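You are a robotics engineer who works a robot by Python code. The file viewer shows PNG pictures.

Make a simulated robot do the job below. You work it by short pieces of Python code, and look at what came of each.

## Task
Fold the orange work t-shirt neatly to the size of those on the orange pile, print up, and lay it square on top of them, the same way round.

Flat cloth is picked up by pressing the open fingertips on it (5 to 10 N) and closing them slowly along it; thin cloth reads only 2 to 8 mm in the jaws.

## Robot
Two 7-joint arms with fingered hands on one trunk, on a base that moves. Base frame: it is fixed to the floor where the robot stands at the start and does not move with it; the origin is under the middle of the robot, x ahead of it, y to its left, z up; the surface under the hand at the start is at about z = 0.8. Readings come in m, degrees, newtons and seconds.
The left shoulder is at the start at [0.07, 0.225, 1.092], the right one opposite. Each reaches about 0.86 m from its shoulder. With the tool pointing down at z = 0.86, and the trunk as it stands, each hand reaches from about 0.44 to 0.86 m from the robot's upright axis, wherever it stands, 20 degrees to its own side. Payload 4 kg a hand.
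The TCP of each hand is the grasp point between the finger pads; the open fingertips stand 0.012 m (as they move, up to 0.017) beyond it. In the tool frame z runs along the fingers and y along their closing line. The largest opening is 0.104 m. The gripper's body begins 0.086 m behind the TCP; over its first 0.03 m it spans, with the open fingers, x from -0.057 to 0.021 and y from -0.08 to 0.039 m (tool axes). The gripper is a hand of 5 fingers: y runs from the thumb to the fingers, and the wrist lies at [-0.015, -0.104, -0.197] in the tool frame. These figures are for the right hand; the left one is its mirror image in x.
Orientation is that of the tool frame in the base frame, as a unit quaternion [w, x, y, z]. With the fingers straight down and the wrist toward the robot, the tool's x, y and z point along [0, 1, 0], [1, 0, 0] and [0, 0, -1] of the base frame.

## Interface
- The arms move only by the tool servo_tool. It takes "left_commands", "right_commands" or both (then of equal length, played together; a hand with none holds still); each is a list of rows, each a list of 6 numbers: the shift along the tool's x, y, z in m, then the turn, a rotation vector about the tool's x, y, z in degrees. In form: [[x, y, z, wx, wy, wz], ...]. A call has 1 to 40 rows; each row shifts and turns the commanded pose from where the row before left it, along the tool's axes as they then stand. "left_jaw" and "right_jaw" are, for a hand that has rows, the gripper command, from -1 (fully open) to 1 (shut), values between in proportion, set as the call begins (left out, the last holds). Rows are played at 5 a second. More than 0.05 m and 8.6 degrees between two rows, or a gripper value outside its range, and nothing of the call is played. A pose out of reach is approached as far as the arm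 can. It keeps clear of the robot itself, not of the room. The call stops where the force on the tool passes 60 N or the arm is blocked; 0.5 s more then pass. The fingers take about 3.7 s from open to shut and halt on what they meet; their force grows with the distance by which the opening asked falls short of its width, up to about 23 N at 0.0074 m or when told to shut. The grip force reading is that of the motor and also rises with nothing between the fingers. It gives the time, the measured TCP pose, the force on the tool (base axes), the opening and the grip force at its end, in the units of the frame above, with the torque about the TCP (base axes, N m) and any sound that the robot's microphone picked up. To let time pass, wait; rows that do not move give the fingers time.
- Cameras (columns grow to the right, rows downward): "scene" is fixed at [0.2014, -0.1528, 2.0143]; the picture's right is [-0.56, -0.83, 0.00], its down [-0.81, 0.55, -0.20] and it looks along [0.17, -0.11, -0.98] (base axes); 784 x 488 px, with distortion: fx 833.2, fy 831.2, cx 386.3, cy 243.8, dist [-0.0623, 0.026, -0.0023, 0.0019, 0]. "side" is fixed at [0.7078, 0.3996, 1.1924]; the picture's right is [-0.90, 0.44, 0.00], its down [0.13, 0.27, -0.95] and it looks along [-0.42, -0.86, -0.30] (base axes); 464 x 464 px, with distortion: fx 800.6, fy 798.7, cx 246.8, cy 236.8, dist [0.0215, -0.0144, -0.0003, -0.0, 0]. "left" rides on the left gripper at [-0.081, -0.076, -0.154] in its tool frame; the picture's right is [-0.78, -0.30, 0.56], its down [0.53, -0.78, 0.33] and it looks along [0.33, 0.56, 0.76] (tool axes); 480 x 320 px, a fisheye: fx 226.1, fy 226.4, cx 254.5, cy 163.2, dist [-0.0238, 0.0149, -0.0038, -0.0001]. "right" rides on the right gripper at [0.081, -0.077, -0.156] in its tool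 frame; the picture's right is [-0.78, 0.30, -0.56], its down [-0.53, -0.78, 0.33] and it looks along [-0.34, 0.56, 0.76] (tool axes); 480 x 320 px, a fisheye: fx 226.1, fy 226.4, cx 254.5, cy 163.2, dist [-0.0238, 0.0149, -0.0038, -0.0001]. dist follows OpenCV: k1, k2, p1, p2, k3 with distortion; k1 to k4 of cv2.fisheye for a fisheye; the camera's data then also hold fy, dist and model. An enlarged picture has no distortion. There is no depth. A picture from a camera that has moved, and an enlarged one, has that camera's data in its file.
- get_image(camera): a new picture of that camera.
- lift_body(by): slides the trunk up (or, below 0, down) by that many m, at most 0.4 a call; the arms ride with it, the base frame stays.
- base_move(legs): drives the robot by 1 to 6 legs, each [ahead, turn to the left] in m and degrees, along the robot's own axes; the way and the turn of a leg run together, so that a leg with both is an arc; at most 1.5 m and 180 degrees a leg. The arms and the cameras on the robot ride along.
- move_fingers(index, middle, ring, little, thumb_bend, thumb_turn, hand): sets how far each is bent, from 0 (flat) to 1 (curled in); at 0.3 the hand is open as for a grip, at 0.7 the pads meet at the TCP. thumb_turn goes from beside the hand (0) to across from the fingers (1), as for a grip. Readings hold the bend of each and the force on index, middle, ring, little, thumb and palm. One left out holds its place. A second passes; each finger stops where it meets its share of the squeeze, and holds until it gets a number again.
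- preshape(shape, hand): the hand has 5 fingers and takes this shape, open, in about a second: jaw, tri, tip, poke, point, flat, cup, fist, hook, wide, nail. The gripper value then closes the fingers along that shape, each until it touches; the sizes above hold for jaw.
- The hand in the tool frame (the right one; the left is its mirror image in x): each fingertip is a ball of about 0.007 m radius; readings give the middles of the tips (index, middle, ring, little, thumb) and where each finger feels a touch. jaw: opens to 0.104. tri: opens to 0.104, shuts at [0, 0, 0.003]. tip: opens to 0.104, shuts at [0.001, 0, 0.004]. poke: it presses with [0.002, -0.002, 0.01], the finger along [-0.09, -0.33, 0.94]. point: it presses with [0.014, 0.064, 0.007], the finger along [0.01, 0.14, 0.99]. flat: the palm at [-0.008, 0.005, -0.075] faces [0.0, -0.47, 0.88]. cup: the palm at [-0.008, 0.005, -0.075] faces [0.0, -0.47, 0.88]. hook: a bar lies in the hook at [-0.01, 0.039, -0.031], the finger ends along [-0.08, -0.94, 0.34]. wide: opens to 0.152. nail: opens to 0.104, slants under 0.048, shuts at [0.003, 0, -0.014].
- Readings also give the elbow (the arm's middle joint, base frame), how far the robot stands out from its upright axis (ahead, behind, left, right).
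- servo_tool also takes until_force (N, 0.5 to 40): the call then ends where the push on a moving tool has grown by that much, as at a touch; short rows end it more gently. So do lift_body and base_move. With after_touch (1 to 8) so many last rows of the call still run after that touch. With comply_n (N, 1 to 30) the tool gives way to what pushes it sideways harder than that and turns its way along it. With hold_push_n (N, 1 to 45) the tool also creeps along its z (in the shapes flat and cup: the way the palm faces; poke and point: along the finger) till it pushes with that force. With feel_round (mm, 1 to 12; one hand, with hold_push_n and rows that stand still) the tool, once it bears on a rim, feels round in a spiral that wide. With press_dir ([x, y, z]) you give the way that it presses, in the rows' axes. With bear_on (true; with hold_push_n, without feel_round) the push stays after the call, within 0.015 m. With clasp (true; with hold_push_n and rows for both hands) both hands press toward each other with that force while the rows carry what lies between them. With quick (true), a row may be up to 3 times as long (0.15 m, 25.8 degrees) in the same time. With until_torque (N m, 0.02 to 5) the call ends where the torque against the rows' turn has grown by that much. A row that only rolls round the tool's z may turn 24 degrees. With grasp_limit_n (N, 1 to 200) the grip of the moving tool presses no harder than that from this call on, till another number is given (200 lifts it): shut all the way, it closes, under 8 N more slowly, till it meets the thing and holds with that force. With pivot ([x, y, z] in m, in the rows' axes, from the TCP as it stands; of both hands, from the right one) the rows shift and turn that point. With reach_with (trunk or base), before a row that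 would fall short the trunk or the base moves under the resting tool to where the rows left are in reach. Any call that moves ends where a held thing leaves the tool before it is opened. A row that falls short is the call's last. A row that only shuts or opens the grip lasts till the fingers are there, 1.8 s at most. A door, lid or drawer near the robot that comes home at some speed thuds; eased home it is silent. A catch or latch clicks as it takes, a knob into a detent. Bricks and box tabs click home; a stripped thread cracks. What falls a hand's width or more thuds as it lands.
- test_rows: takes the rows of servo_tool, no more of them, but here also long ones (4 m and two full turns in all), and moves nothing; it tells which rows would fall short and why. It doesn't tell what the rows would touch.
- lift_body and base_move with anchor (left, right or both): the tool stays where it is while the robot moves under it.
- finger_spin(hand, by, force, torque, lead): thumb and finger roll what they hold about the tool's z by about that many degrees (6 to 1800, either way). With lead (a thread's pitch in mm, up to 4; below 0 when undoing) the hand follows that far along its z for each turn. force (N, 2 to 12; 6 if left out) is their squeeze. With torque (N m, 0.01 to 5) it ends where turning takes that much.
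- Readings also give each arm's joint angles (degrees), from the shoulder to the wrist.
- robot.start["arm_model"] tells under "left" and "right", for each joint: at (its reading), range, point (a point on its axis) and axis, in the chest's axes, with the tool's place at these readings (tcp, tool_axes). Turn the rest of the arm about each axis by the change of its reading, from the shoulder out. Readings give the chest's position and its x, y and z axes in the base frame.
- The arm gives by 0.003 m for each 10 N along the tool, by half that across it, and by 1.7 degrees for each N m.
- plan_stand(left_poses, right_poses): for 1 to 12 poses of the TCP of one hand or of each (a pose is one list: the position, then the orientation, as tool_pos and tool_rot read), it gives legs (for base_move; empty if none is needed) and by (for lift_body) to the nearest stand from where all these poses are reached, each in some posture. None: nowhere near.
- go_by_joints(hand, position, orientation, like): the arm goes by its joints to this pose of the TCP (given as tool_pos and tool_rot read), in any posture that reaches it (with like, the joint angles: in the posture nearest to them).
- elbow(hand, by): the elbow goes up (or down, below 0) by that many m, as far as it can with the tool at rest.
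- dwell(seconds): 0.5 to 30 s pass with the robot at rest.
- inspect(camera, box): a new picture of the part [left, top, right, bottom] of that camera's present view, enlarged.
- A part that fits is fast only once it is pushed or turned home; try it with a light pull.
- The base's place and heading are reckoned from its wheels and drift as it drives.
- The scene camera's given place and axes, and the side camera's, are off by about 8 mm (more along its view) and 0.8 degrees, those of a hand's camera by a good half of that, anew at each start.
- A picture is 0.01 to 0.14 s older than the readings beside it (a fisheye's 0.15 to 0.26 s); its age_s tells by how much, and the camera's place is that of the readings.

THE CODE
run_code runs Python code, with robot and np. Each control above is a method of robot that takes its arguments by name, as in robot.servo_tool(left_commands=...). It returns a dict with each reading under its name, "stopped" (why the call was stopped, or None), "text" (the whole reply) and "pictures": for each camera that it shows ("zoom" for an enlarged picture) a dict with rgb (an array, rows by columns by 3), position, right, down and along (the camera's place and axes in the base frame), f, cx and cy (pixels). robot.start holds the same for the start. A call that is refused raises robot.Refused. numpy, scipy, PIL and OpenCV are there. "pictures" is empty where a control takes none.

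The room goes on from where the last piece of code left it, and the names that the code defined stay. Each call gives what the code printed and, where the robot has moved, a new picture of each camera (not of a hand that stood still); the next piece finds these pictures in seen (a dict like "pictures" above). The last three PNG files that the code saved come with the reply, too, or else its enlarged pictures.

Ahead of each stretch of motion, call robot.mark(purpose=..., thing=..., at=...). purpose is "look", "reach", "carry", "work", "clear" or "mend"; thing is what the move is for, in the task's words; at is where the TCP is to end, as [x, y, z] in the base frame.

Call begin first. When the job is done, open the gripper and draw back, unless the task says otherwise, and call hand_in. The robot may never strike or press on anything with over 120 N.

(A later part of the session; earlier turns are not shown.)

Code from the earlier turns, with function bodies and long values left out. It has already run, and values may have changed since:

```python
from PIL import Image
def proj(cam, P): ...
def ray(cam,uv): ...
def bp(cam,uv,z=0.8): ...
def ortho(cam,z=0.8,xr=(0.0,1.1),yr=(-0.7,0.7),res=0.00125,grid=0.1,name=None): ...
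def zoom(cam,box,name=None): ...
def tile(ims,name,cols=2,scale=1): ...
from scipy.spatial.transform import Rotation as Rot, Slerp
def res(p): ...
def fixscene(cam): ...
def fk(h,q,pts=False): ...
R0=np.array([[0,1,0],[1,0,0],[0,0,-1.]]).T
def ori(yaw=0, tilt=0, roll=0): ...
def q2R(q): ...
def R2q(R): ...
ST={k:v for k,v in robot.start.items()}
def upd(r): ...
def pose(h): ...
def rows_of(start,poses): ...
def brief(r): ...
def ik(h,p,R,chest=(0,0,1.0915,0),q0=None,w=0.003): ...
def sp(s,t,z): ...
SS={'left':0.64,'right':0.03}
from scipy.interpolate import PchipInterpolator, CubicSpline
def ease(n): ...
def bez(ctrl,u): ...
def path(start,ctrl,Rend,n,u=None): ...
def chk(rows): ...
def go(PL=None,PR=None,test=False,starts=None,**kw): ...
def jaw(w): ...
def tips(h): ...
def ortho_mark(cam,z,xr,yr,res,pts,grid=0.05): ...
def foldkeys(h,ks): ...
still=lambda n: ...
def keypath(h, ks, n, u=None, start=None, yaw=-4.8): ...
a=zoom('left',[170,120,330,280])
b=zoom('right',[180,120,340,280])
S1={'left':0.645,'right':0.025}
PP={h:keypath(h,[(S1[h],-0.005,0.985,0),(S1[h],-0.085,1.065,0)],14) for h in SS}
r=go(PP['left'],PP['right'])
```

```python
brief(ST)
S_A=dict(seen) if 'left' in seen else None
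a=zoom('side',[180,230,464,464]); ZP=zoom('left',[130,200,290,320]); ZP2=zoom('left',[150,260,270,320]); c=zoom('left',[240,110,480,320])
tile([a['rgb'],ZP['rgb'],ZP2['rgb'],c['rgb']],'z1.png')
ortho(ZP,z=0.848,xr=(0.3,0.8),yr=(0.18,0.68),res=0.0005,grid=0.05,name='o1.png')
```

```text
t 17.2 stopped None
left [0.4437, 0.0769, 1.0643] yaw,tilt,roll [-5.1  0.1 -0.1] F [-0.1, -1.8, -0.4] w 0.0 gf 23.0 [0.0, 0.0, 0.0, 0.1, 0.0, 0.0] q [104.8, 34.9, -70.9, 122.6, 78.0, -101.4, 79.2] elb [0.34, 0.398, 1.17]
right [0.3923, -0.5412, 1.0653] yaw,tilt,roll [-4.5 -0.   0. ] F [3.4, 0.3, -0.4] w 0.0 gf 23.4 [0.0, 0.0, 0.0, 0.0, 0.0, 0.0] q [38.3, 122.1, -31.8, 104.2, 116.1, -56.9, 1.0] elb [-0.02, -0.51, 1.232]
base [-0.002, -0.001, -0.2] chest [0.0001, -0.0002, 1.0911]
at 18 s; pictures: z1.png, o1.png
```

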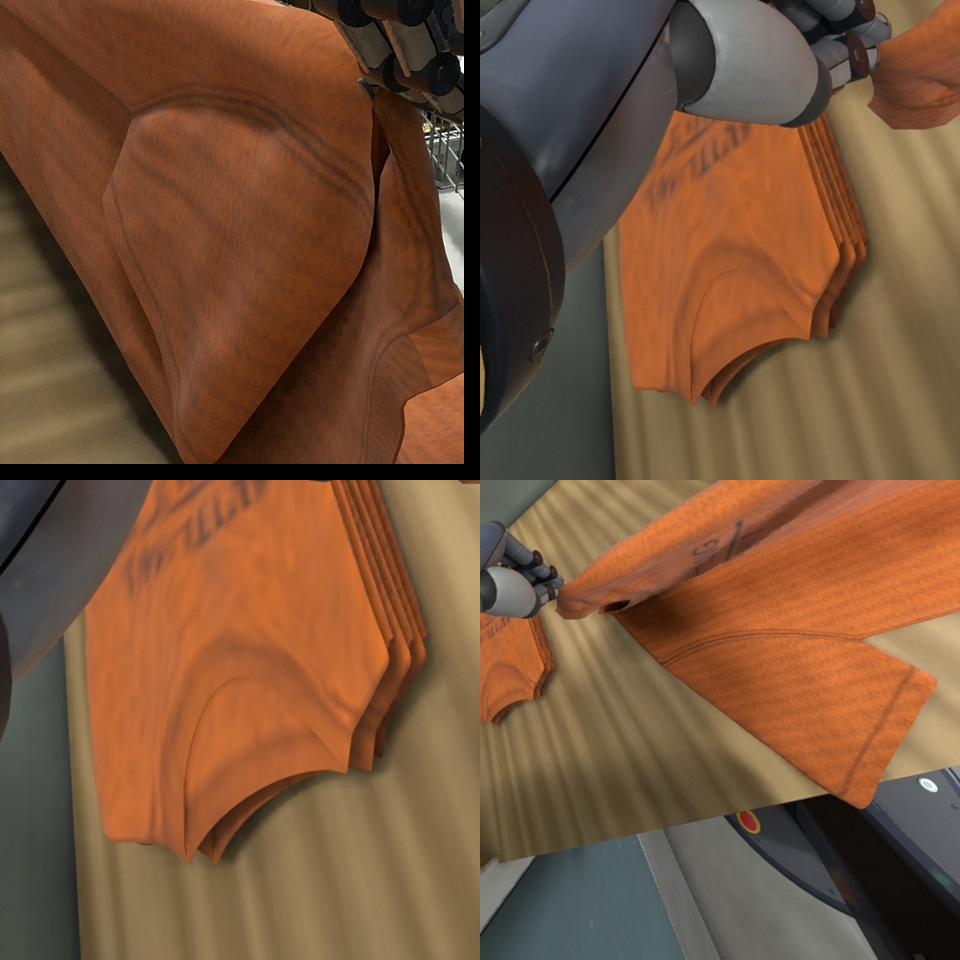

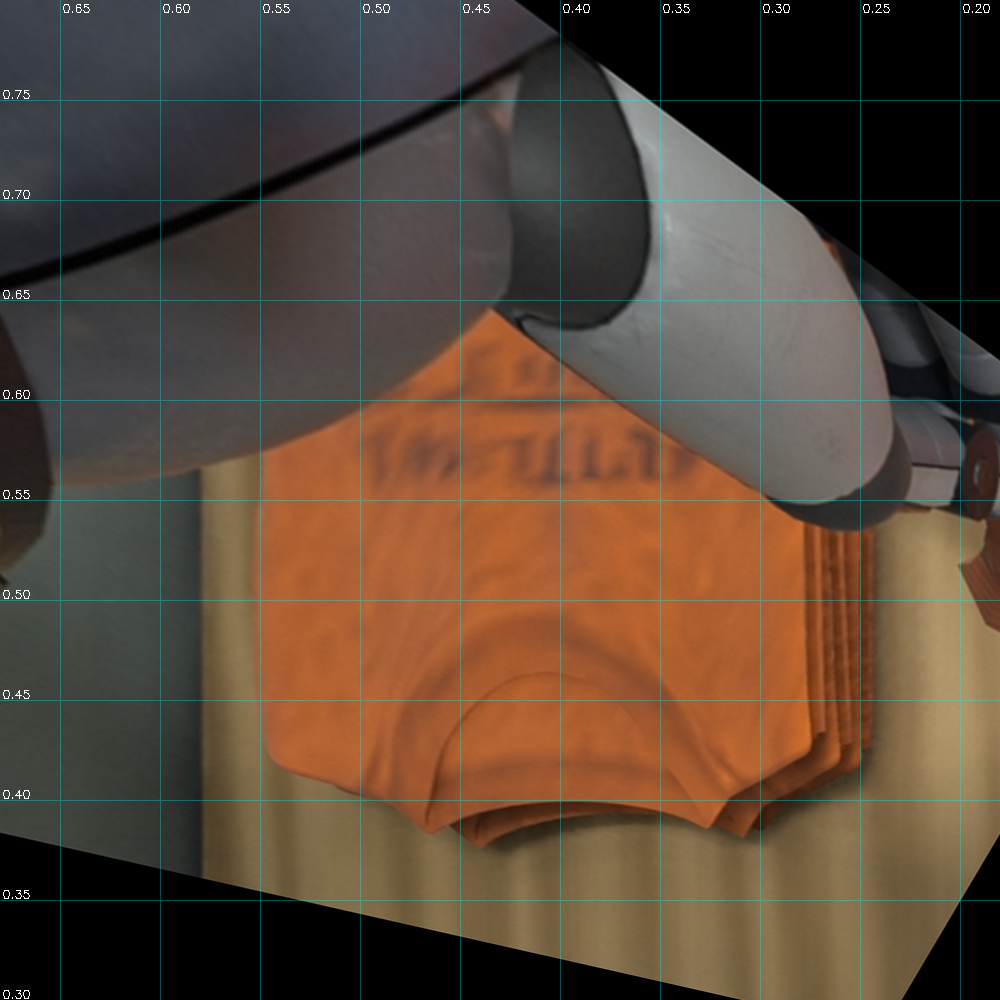

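```python
ks=[(-0.045,1.032,0),(0.035,0.937,-3),(0.072,0.897,-5),(0.14,0.84,-9),(0.172,0.825,-10)]
FULL={h:keypath(h,[(S1[h],)+k for k in ks],26) for h in SS}
go(FULL['left'],FULL['right'],test=True)
PP={h:keypath(h,[(S1[h],)+k for k in ks[:2]],14) for h in SS}
robot.mark(purpose='work',thing='fold the far side of the orange work t-shirt under',at=[float(x) for x in sp(S1['left'],0.172,0.825)])
r=go(PP['left'],PP['right'])
```

```text
{'left_commands': (np.float64(0.0214), np.float64(0.9)), 'right_commands': (np.float64(0.0213), np.float64(0.9))}
every row is in reach
left fingertips at the last pose, as now bent (base frame): [[0.703, 0.049, 0.82], [0.699, 0.067, 0.824], [0.703, 0.083, 0.824], [0.707, 0.099, 0.837], [0.698, 0.058, 0.825]]
right fingertips at the last pose, as now bent (base frame): [[0.65, -0.557, 0.821], [0.647, -0.574, 0.821], [0.645, -0.59, 0.824], [0.647, -0.607, 0.836], [0.637, -0.563, 0.823]]
t 21.2 stopped None
left [0.5643, 0.0674, 0.9371] yaw,tilt,roll [-4.7 -3.  -0.4] F [-1.5, -1.9, 1.0] w 0.0 gf 22.7 [0.0, 0.1, 0.0, 0.0, 0.0, 0.0] q [90.1, 31.2, -81.9, 104.0, 60.7, -84.6, 67.7] elb [0.363, 0.379, 1.097]
right [0.5124, -0.552, 0.937] yaw,tilt,roll [-4.9 -3.1  0.4] F [1.9, 1.0, -0.6] w 0.0 gf 23.2 [0.1, 0.1, 0.0, 0.0, 0.0, 0.0] q [-12.6, 106.4, 3.7, 89.1, 102.8, -47.5, 6.8] elb [0.11, -0.541, 1.181]
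base [-0.002, -0.001, -0.2] chest [0.0003, -0.0003, 1.0934]
at 21 s; pictures: scene, right, left, side
```

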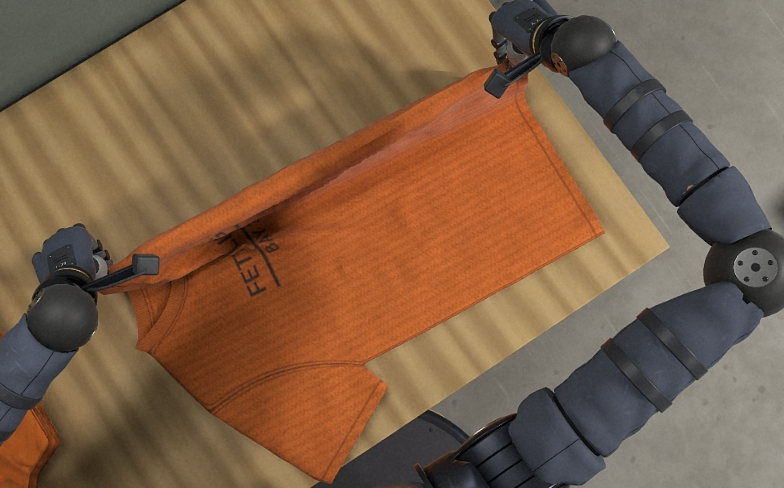

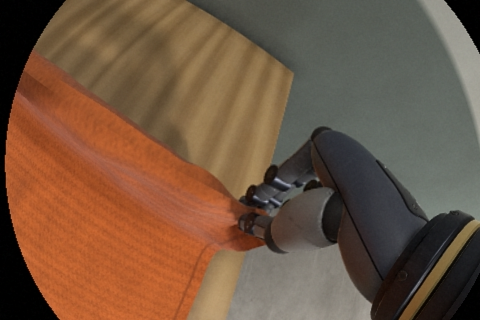

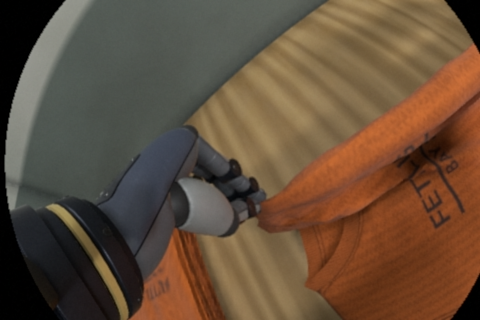

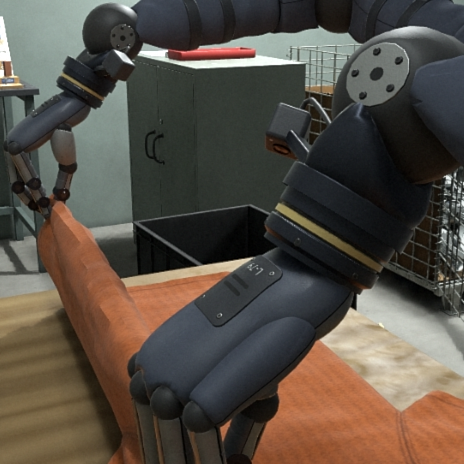

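```python
a=zoom('scene',[90,160,390,380]); b=zoom('left',[290,120,480,300]); c=zoom('side',[20,180,240,464])
Image.fromarray(a['rgb']).save('z1.png'); tile([b['rgb'],c['rgb']],'z2.png')
```

```text
at 21 s; pictures: z1.png, z2.png
```

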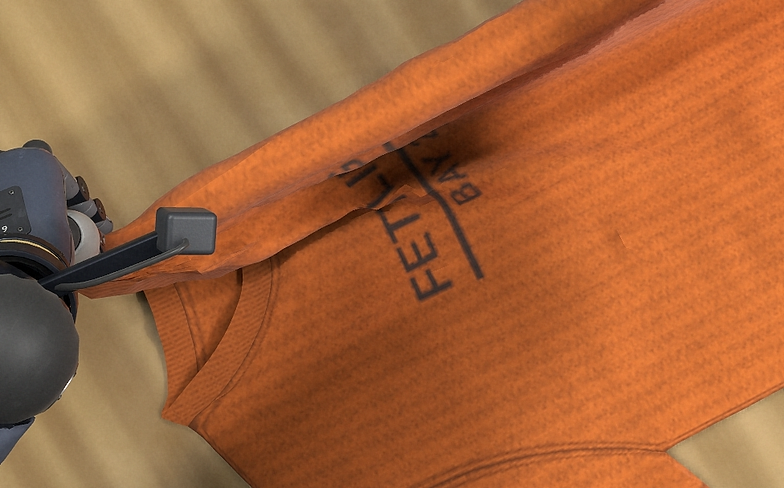

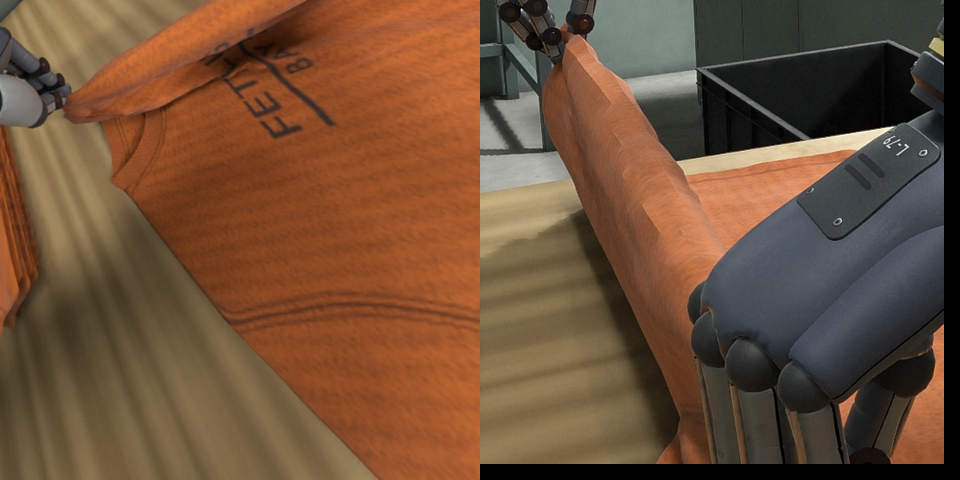

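```python
ks=[(0.075,0.902,-5),(0.14,0.848,-8),(0.185,0.826,-8)]
PP={h:keypath(h,[(S1[h],)+k for k in ks],14) for h in SS}
a={h+'_commands':rows_of(pose(h),PP[h]) for h in SS}
t=robot.test_rows(**a)['text']; print(t)
if 'every row' in t: r=go(PP['left'],PP['right'])
```

```text
right hand would fall short: row 11, 12, 13 (row 11: joint 1, 5 at its end (1 is at the shoulder); short by 0.006 m and 0.0 degrees; another posture of the arm reaches the last pose; with reach_with the robot looks for a place from which the rows are in reach)
left fingertips at the last pose, as now bent (base frame): [[0.716, 0.048, 0.821], [0.712, 0.065, 0.825], [0.715, 0.082, 0.826], [0.719, 0.098, 0.838], [0.711, 0.056, 0.826]]
right fingertips at the last pose, as now bent (base frame): [[0.663, -0.558, 0.822], [0.66, -0.574, 0.822], [0.658, -0.591, 0.825], [0.66, -0.607, 0.838], [0.649, -0.563, 0.824]]
at 21 s; pictures: scene, side
```

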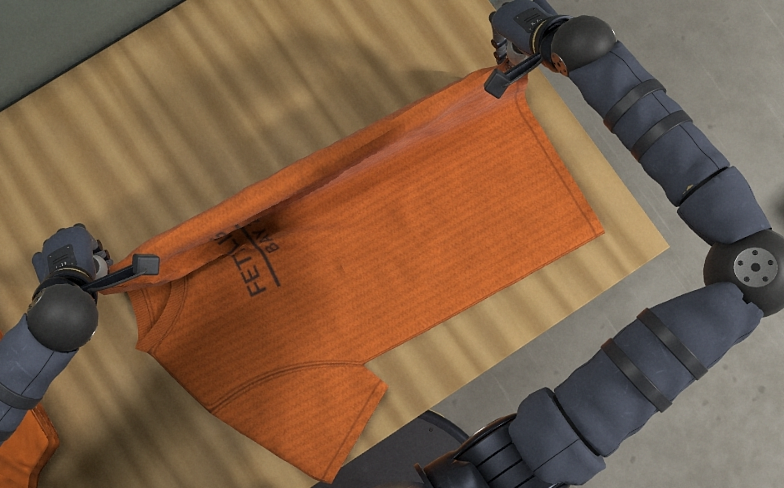

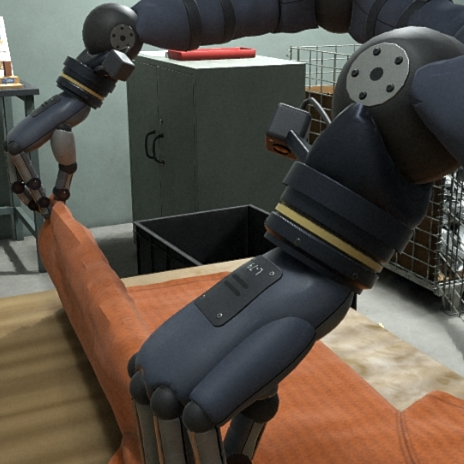

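```python
ok=None
for te,tl in [(0.185,-4),(0.18,-6),(0.18,-3),(0.175,-8),(0.175,-3),(0.172,-10)]:
    ks=[(0.075,0.902,max(tl,-4)),(0.138,0.848,tl),(te,0.826,tl)]
    PP={h:keypath(h,[(S1[h],)+k for k in ks],14) for h in SS}
    t=robot.test_rows(**{h+'_commands':rows_of(pose(h),PP[h]) for h in SS})['text']; print(te,tl,t.split('\n')[0])
    if 'every row' in t: ok=PP; break
if ok: r=go(ok['left'],ok['right'])
```

```text
0.185 -4 right hand would fall short: row 12, 13 (row 12: joint 1, 5 at its end (1 is at the shoulder); short by 0.008 m and 0.0 degrees; another posture of the arm reaches the last pose; with reach_with the robot looks for a place from which the rows are in reach)
0.18 -6 right hand would fall short: row 12, 13 (row 12: joint 1, 5 at its end (1 is at the shoulder); short by 0.009 m and 0.0 degrees; another posture of the arm reaches the last pose; with reach_with the robot looks for a place from which the rows are in reach)
0.18 -3 right hand would fall short: row 13 (row 13: joint 1, 5 at its end (1 is at the shoulder); short by 0.009 m and 0.0 degrees; another posture of the arm reaches the last pose; with reach_with the robot looks for a place from which the rows are in reach)
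0.175 -8 right hand would fall short: row 12, 13 (row 12: joint 1, 5 at its end (1 is at the shoulder); short by 0.009 m and 0.0 degrees; another posture of the arm reaches the last pose; with reach_with the robot looks for a place from which the rows are in reach)
0.175 -3 right hand would fall short: row 13 (row 13: joint 1, 5 at its end (1 is at the shoulder); short by 0.005 m and 0.0 degrees; another posture of the arm reaches the last pose; with reach_with the robot looks for a place from which the rows are in reach)
0.172 -10 right hand would fall short: row 12, 13 (row 12: joint 1, 5 at its end (1 is at the shoulder); short by 0.012 m and 0.0 degrees; another posture of the arm reaches the last pose; with reach_with the robot looks for a place from which the rows are in reach)
at 21 s; pictures: scene, side
```

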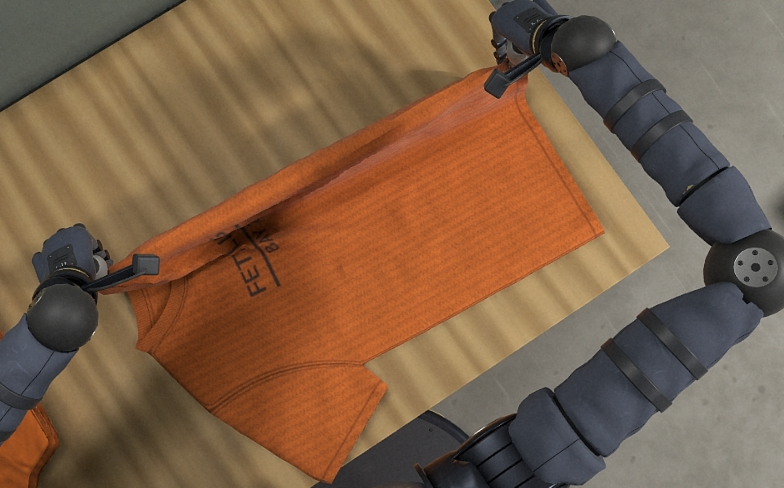

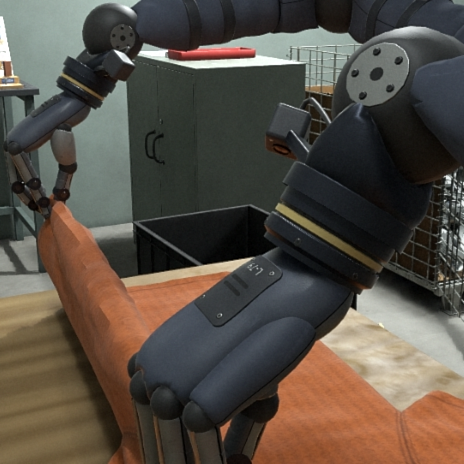

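```python
ok=None
for n,te,tl in [(18,0.185,-6),(22,0.185,-6),(18,0.178,-8),(22,0.178,-8),(26,0.185,-4),(22,0.172,-10),(26,0.172,-5)]:
    ks=[(0.075,0.902,max(tl,-4)),(0.138,0.848,tl),(te,0.826,tl)]
    PP={h:keypath(h,[(S1[h],)+k for k in ks],n) for h in SS}
    t=robot.test_rows(**{h+'_commands':rows_of(pose(h),PP[h]) for h in SS})['text']; print(n,te,tl,t.split('\n')[0][:150])
    if 'every row' in t: ok=PP; break
if ok: r=go(ok['left'],ok['right'])
```

```text
18 0.185 -6 right hand would fall short: row 15, 16, 17 (row 15: joint 1, 5 at its end (1 is at the shoulder); short by 0.009 m and 0.0 degrees; another posture o
22 0.185 -6 right hand would fall short: row 18, 19, 20, 22 (row 18: joint 1, 5 at its end (1 is at the shoulder); short by 0.007 m and 0.0 degrees; another postu
18 0.178 -8 right hand would fall short: row 15, 16, 17 (row 15: joint 1, 5 at its end (1 is at the shoulder); short by 0.008 m and 0.0 degrees; another posture o
22 0.178 -8 right hand would fall short: row 18, 19, 20, 22 (row 18: joint 1, 5 at its end (1 is at the shoulder); short by 0.006 m and 0.0 degrees; another postu
26 0.185 -4 right hand would fall short: row 22, 23 (row 22: joint 1, 5 at its end (1 is at the shoulder); short by 0.007 m and 0.0 degrees; another posture of th
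22 0.172 -10 right hand would fall short: row 18, 19, 20 (row 18: joint 1, 5 at its end (1 is at the shoulder); short by 0.006 m and 0.0 degrees; another posture o
26 0.172 -5 right hand would fall short: row 23, 25 (row 23: joint 1, 5 at its end (1 is at the shoulder); short by 0.003 m and 0.0 degrees; another posture of th
at 21 s; pictures: scene, side
```

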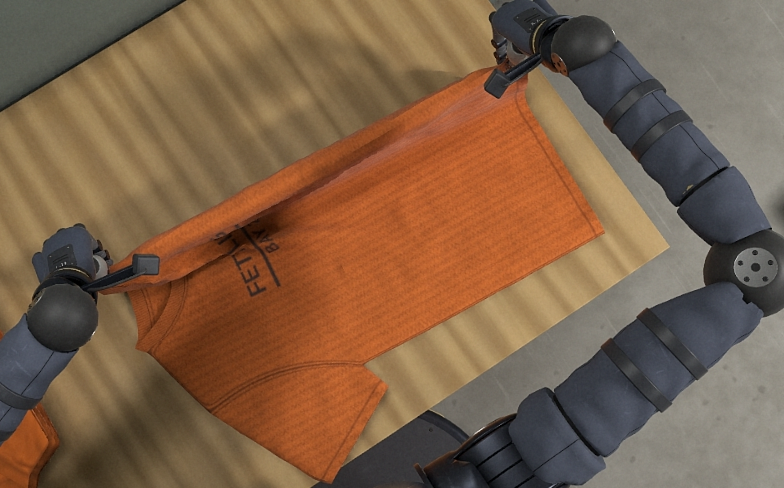

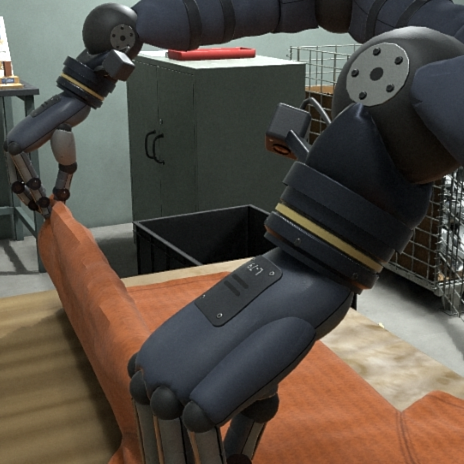

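```python
ks=[(0.075,0.902,-4),(0.138,0.848,-6),(0.182,0.826,-6)]
PP={h:keypath(h,[(S1[h],)+k for k in ks],18) for h in SS}
r=go(PP['left'],PP['right']); print([PP[h][-1][0] for h in SS])
```

```text
t 24.9 stopped None
left [0.6978, 0.0557, 0.8316] yaw,tilt,roll [-4.8 -5.9  0.4] F [-1.9, -1.2, 0.9] w 0.0 gf 23.0 [0.0, 0.0, 0.0, 0.0, 0.1, 0.0] q [82.2, 15.0, -85.8, 62.5, 59.6, -66.4, 47.6] elb [0.391, 0.291, 1.05]
right [0.6397, -0.5622, 0.8341] yaw,tilt,roll [-5.1 -5.9 -0.3] F [1.2, 1.3, -0.8] w 0.0 gf 22.8 [0.1, 0.0, 0.0, 0.0, 0.0, 0.0] q [-66.5, 135.7, 12.0, 50.3, 163.8, -33.2, -27.7] elb [0.297, -0.453, 1.17]
base [-0.002, -0.001, -0.2] chest [0.0, -0.0005, 1.0925]
[array([0.71033391, 0.05450853, 0.826     ]), array([ 0.65845365, -0.56331705,  0.826     ])]
at 25 s; pictures: scene, right, left, side
```

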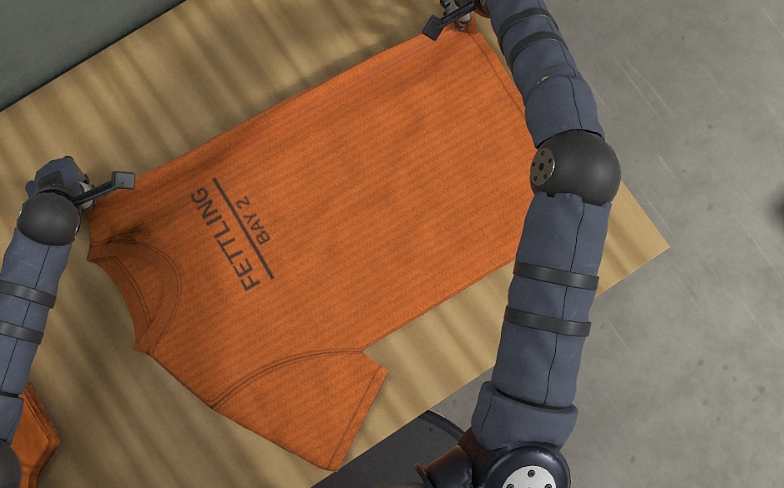

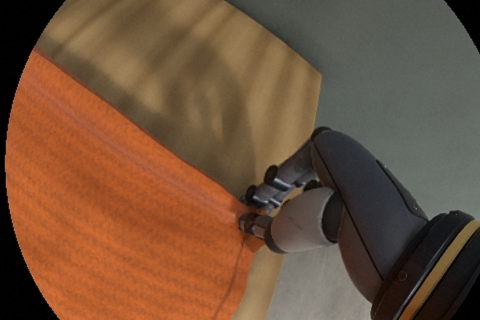

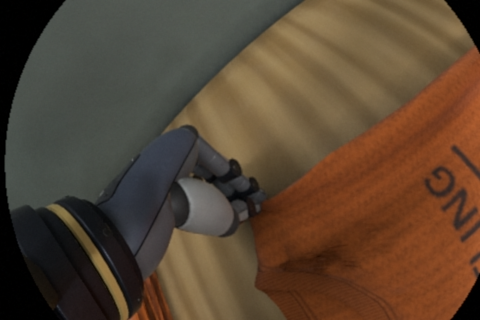

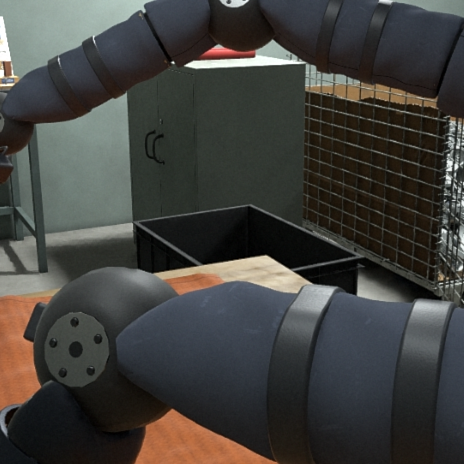

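```python
print(r['text'][:400]); print(r['text'][-600:])
def scene_map(name='o1.png',z=0.805,xr=(0.1,0.85),yr=(-0.7,0.3),res=0.0008,pts=()):
    c=fixscene(zoom('scene',[0,0,784,488])); im=ortho_mark(c,z,xr,yr,res,pts); Image.fromarray(im).save(name); return c
C1=scene_map()
a=zoom('left',[200,100,440,320]); b=zoom('right',[60,60,320,300]); tile([a['rgb'],b['rgb']],'z1.png')
```

```text
time_s: 24.9
left_tool_pos: [0.6978, 0.0557, 0.8316]
left_tool_rot: [-0.04, 0.735, 0.676, -0.032]
left_ft_force: [-1.9, -1.2, 0.9]
left_moment: [-0.15, -0.11, 0.1]
left_grip_width: 0.0
left_finger_force: 23.0
left_shape: jaw
left_bend: [0.69, 0.72, 0.72, 0.72, 0.74, 1.0]
left_finger forces: [0.0, 0.0, 0.0, 0.0, 0.1, 0.0]
left_fingertips: [[-0.0068, 0.0038, 0.0057], [0.0113, -0.0024, 0.0023], [0.02
s: [-66.5, 135.7, 12.0, 50.3, 163.8, -33.2, -27.7]
right_elbow: [0.297, -0.453, 1.17]
right hand out of reach, approached as far as the arm can: row 15 (row 15: joint 1, 5 at its end (1 is at the shoulder); short by 0.007 m and 0.0 degrees)
left joints allow a turn about the tool's z of: [60.0, -60.0]
right joints allow a turn about the tool's z of: [20.0, 0.0]
trunk travel left (down, up): [-0.587, 0.353]
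robot x, y, heading: [-0.002, -0.001, -0.2]
stands out: [0.75, 0.27, 0.36, 0.63]
chest position: [0.0, -0.0005, 1.0925]
chest axes: [[1.0, 0.0, 0.0], [0.0, 1.0, 0.0004], [0.0, -0.0004, 1.0]]
at 25 s; pictures: o1.png, z1.png
```

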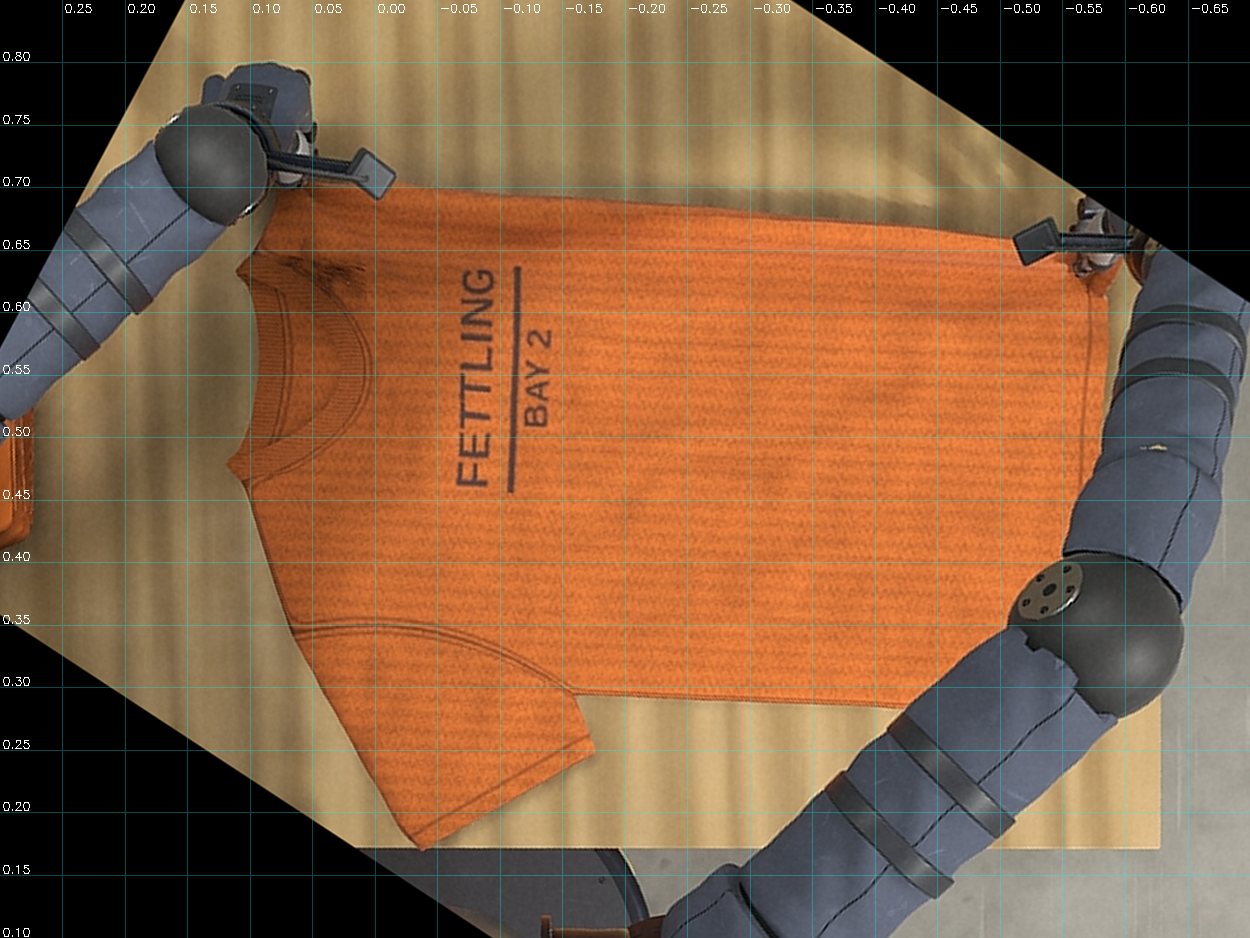

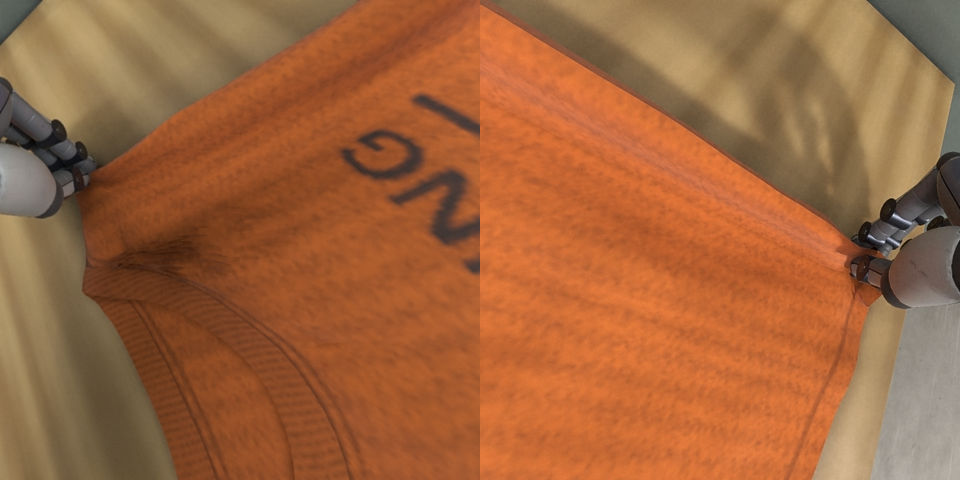

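```python
robot.mark(purpose='clear',thing='orange work t-shirt, far fold',at=[float(x) for x in pose('left')[0]+[0,0,0.13]])
r=upd(robot.servo_tool(left_commands=still(5),right_commands=still(5),left_jaw=jaw(0.03),right_jaw=jaw(0.03))); brief(r)
r=upd(robot.lift_body(by=0.13)); brief(r)
C1=scene_map()
```

```text
t 26.7 stopped None
left [0.698, 0.0564, 0.8315] yaw,tilt,roll [-4.7 -5.9  0.4] F [-1.2, -0.2, 1.1] w 0.0317 gf 0.1 [0.1, 0.1, 0.1, 0.0, 0.0, 0.0] q [82.2, 15.1, -85.8, 62.7, 59.5, -66.4, 47.7] elb [0.391, 0.292, 1.05]
right [0.6399, -0.5622, 0.8337] yaw,tilt,roll [-5.2 -5.9 -0.4] F [1.4, -0.3, -0.6] w 0.031 gf 0.1 [0.0, 0.0, 0.0, 0.1, 0.0, 0.0] q [-66.6, 135.6, 12.1, 50.3, 163.7, -33.3, -27.6] elb [0.297, -0.453, 1.169]
base [-0.002, -0.001, -0.2] chest [0.0002, -0.0002, 1.0924]
t 28.9 stopped None
left [0.6991, 0.0565, 0.9602] yaw,tilt,roll [-4.7 -5.9  0.4] F [-1.5, 0.2, 0.9] w 0.0317 gf 0.0 [0.0, 0.0, 0.0, 0.1, 0.0, 0.0] q [82.2, 15.0, -86.1, 62.4, 59.7, -66.1, 47.6] elb [0.391, 0.291, 1.18]
right [0.6405, -0.5622, 0.9628] yaw,tilt,roll [-5.1 -5.9 -0.3] F [0.4, -0.6, 0.2] w 0.031 gf 0.1 [0.1, 0.0, 0.1, 0.1, 0.0, 0.1] q [-66.7, 135.7, 12.2, 50.2, 163.7, -33.3, -27.6] elb [0.297, -0.453, 1.299]
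base [-0.002, -0.001, -0.2] chest [0.0007, -0.0004, 1.2224]
at 29 s; pictures: scene, right, left, side, o1.png
```

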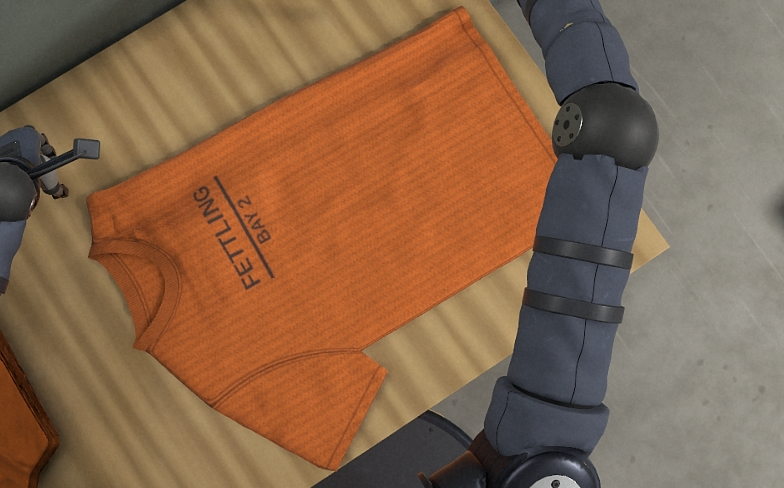

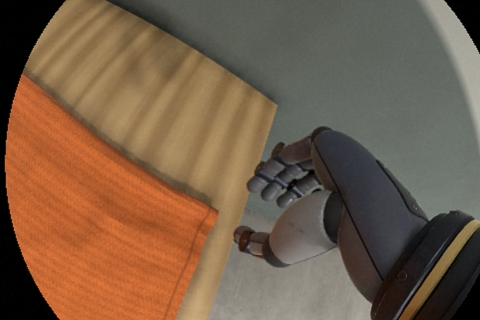

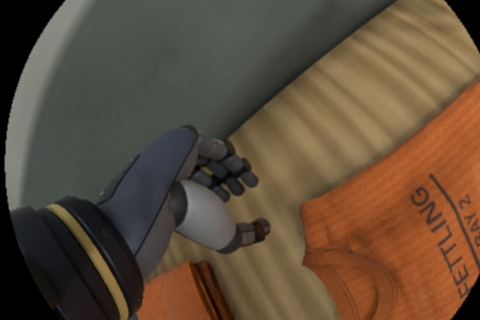

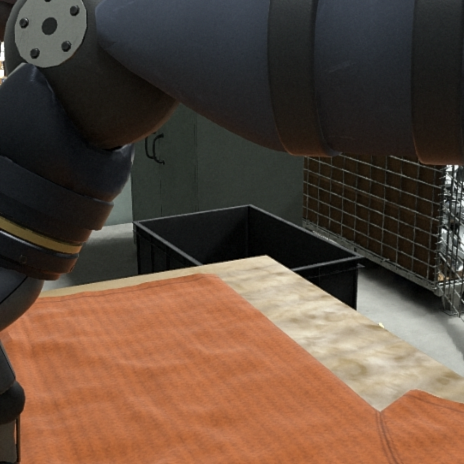

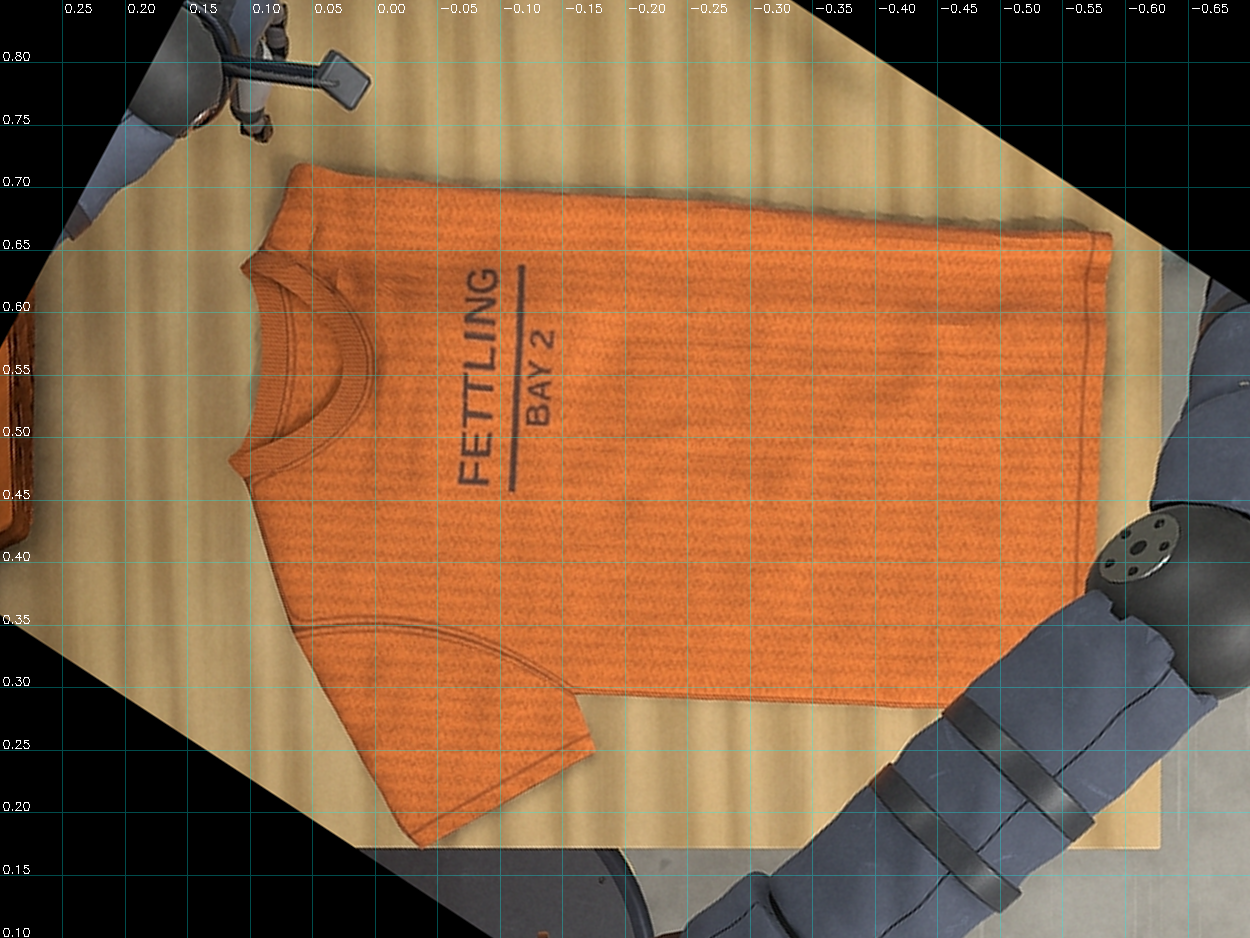

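```python
a=zoom('left',[280,170,400,300]); b=zoom('right',[130,170,250,300]); c=zoom('left',[250,60,480,320]); d=zoom('right',[10,50,250,320])
tile([a['rgb'],b['rgb']],'z1.png',scale=1.5)
tile([ortho(c,z=0.81,xr=(0.45,0.8),yr=(-0.3,0.2),res=0.0007,grid=0.05),ortho(d,z=0.81,xr=(0.45,0.8),yr=(-0.65,-0.15),res=0.0007,grid=0.05)],'o1.png')
ZP3=zoom('left',[130,250,250,320]); ortho(ZP3,z=0.85,xr=(0.5,0.8),yr=(0.18,0.68),res=0.0005,grid=0.05,name='o2.png')
```

```text
at 29 s; pictures: z1.png, o1.png, o2.png
```

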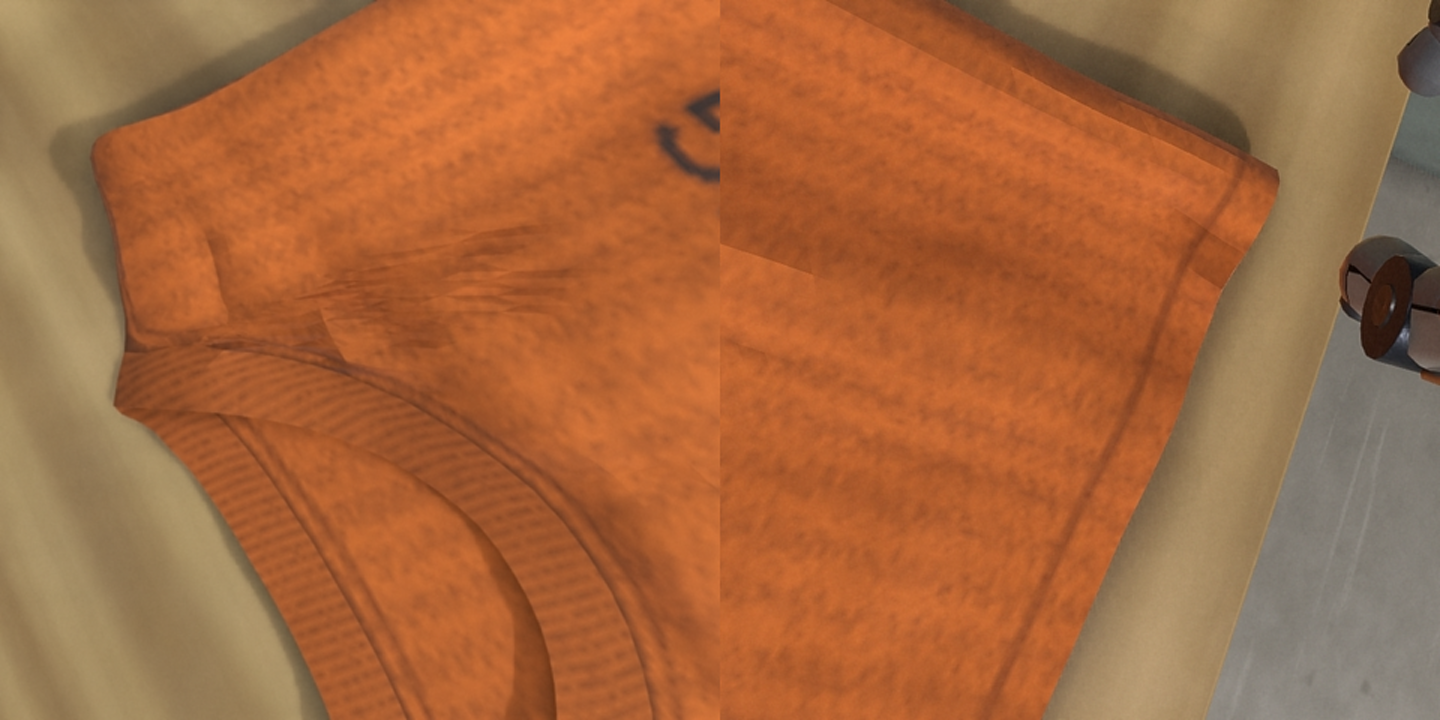

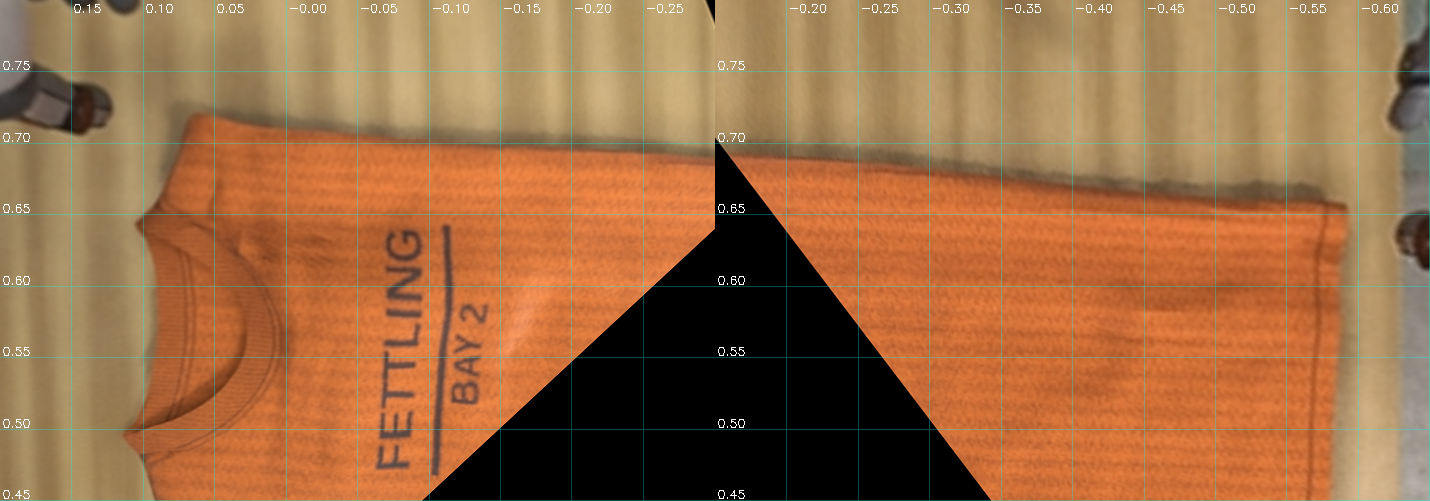

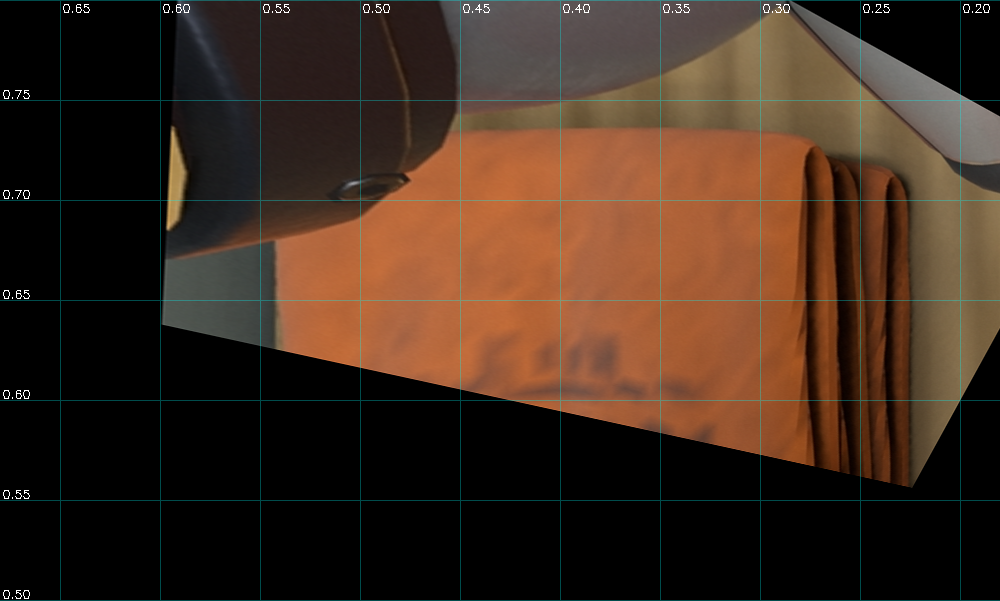

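```python
ang=np.radians(5.08); U=np.array([np.sin(ang),np.cos(ang),0]); V=np.array([np.cos(ang),-np.sin(ang),0]); H0=np.array([0.381,-0.545,0])
SS={'left':0.609,'right':0.0}; YW=-5.08
G={h:sp(SS[h],0,0.822) for h in SS}; print(G)
AP={h:path(pose(h),[G[h]+[0.03,0,0.12],G[h]],ori(YW),16) for h in SS}
go(AP['left'],AP['right'],test=True)
ks=[(0,0.814,0),(0.055,0.89,0),(0.14,0.975,0),(0.225,1.058,0),(0.185,1.035,3),(0.125,0.975,8),(0.075,0.915,12),(0.03,0.858,17),(0.0,0.828,20)]
F={h:AP[h]+[(sp(SS[h],t,z),ori(YW,tl)) for t,z,tl in ks] for h in SS}
go(F['left'],F['right'],test=True)
for h in SS:
    q=ST[h+'_joint angles']
    for p,R in F[h][3::3]:
        q,ep,er,el,mg=ik(h,p,R,(0,0,1.222,0),q); print(h,p.round(3),'err %.3f margin %.0f'%(ep,mg),q.round(0),el.round(2))
```

```text
{'left': array([0.43492488, 0.06160787, 0.822     ]), 'right': array([ 0.381, -0.545,  0.822])}
{'left_commands': (np.float64(0.0321), np.float64(0.6)), 'right_commands': (np.float64(0.0317), np.float64(0.6))}
every row is in reach
left fingertips at the last pose, as now bent (base frame): [[0.455, 0.053, 0.821], [0.456, 0.07, 0.821], [0.458, 0.086, 0.824], [0.462, 0.101, 0.836], [0.411, 0.063, 0.821]]
right fingertips at the last pose, as now bent (base frame): [[0.403, -0.541, 0.819], [0.401, -0.558, 0.819], [0.401, -0.575, 0.822], [0.4, -0.59, 0.835], [0.357, -0.543, 0.82]]
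{'left_commands': (np.float64(0.1202), np.float64(5.0)), 'right_commands': (np.float64(0.1202), np.float64(5.0))}
every row is in reach
left fingertips at the last pose, as now bent (base frame): [[0.455, 0.053, 0.834], [0.456, 0.07, 0.834], [0.456, 0.086, 0.837], [0.457, 0.102, 0.849], [0.413, 0.062, 0.819]]
right fingertips at the last pose, as now bent (base frame): [[0.402, -0.541, 0.833], [0.401, -0.558, 0.833], [0.399, -0.575, 0.836], [0.395, -0.59, 0.849], [0.359, -0.544, 0.818]]
left [0.635 0.058 0.953] err 0.000 margin 43 [ 79.  23. -85.  83.  53. -72.  59.] [0.38 0.34 1.16]
left [0.544 0.06  0.929] err 0.000 margin 38 [ 77.  31. -90. 106.  45. -77.  75.] [0.36 0.38 1.15]
left [0.473 0.061 0.886] err 0.000 margin 26 [ 67.  34. -90. 118.  31. -82.  83.] [0.33 0.39 1.11]
left [0.441 0.062 0.842] err 0.000 margin 24 [ 50.  34. -83. 120.  17. -85.  79.] [0.29 0.39 1.04]
left [0.435 0.062 0.822] err 0.000 margin 25 [ 39.  33. -76. 119.  11. -85.  73.] [0.26 0.39 1.  ]
left [0.574 0.049 0.975] err 0.000 margin 39 [ 83.  29. -90. 102.  48. -76.  74.] [0.37 0.37 1.18]
left [0.559 0.051 0.975] err 0.000 margin 33 [ 78.  31. -88. 111.  35. -79.  79.] [0.36 0.38 1.16]
left [0.435 0.062 0.828] err 0.000 margin 22 [  4.  24. -51. 122. -27. -70.  55.] [0.1  0.35 0.92]
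right [ 0.578 -0.558  0.955] err 0.000 margin 10 [-56. 118.  23.  71. 121. -30.  -3.] [ 0.22 -0.51  1.3 ]
right [ 0.488 -0.551  0.93 ] err 0.000 margin 39 [-27.  99.   3.  92.  89. -33.  13.] [ 0.11 -0.55  1.26]
right [ 0.419 -0.547  0.887] err 0.000 margin 42 [ 21. 100. -56. 102.  77. -21.  23.] [ 0.07 -0.55  1.27]
right [ 0.387 -0.545  0.842] err 0.000 margin 41 [ 13. 100. -59. 103.  49. -10.  50.] [ 0.07 -0.55  1.27]
right [ 0.381 -0.545  0.822] err 0.000 margin 42 [ 14.  98. -63. 102.  33.  -8.  65.] [ 0.07 -0.55  1.25]
right [ 0.52  -0.557  0.975] err 0.000 margin 55 [ 27.  84. -30.  89.  80. -50.   9.] [ 0.11 -0.55  1.19]
right [ 0.506 -0.556  0.975] err 0.000 margin 48 [ 31.  95. -47.  96.  81. -30.  16.] [ 0.07 -0.55  1.24]
right [ 0.381 -0.545  0.828] err 0.000 margin 41 [  5.  99. -68. 103. 110.  32. -14.] [ 0.07 -0.55  1.25]
at 29 s; pictures: scene, side
```

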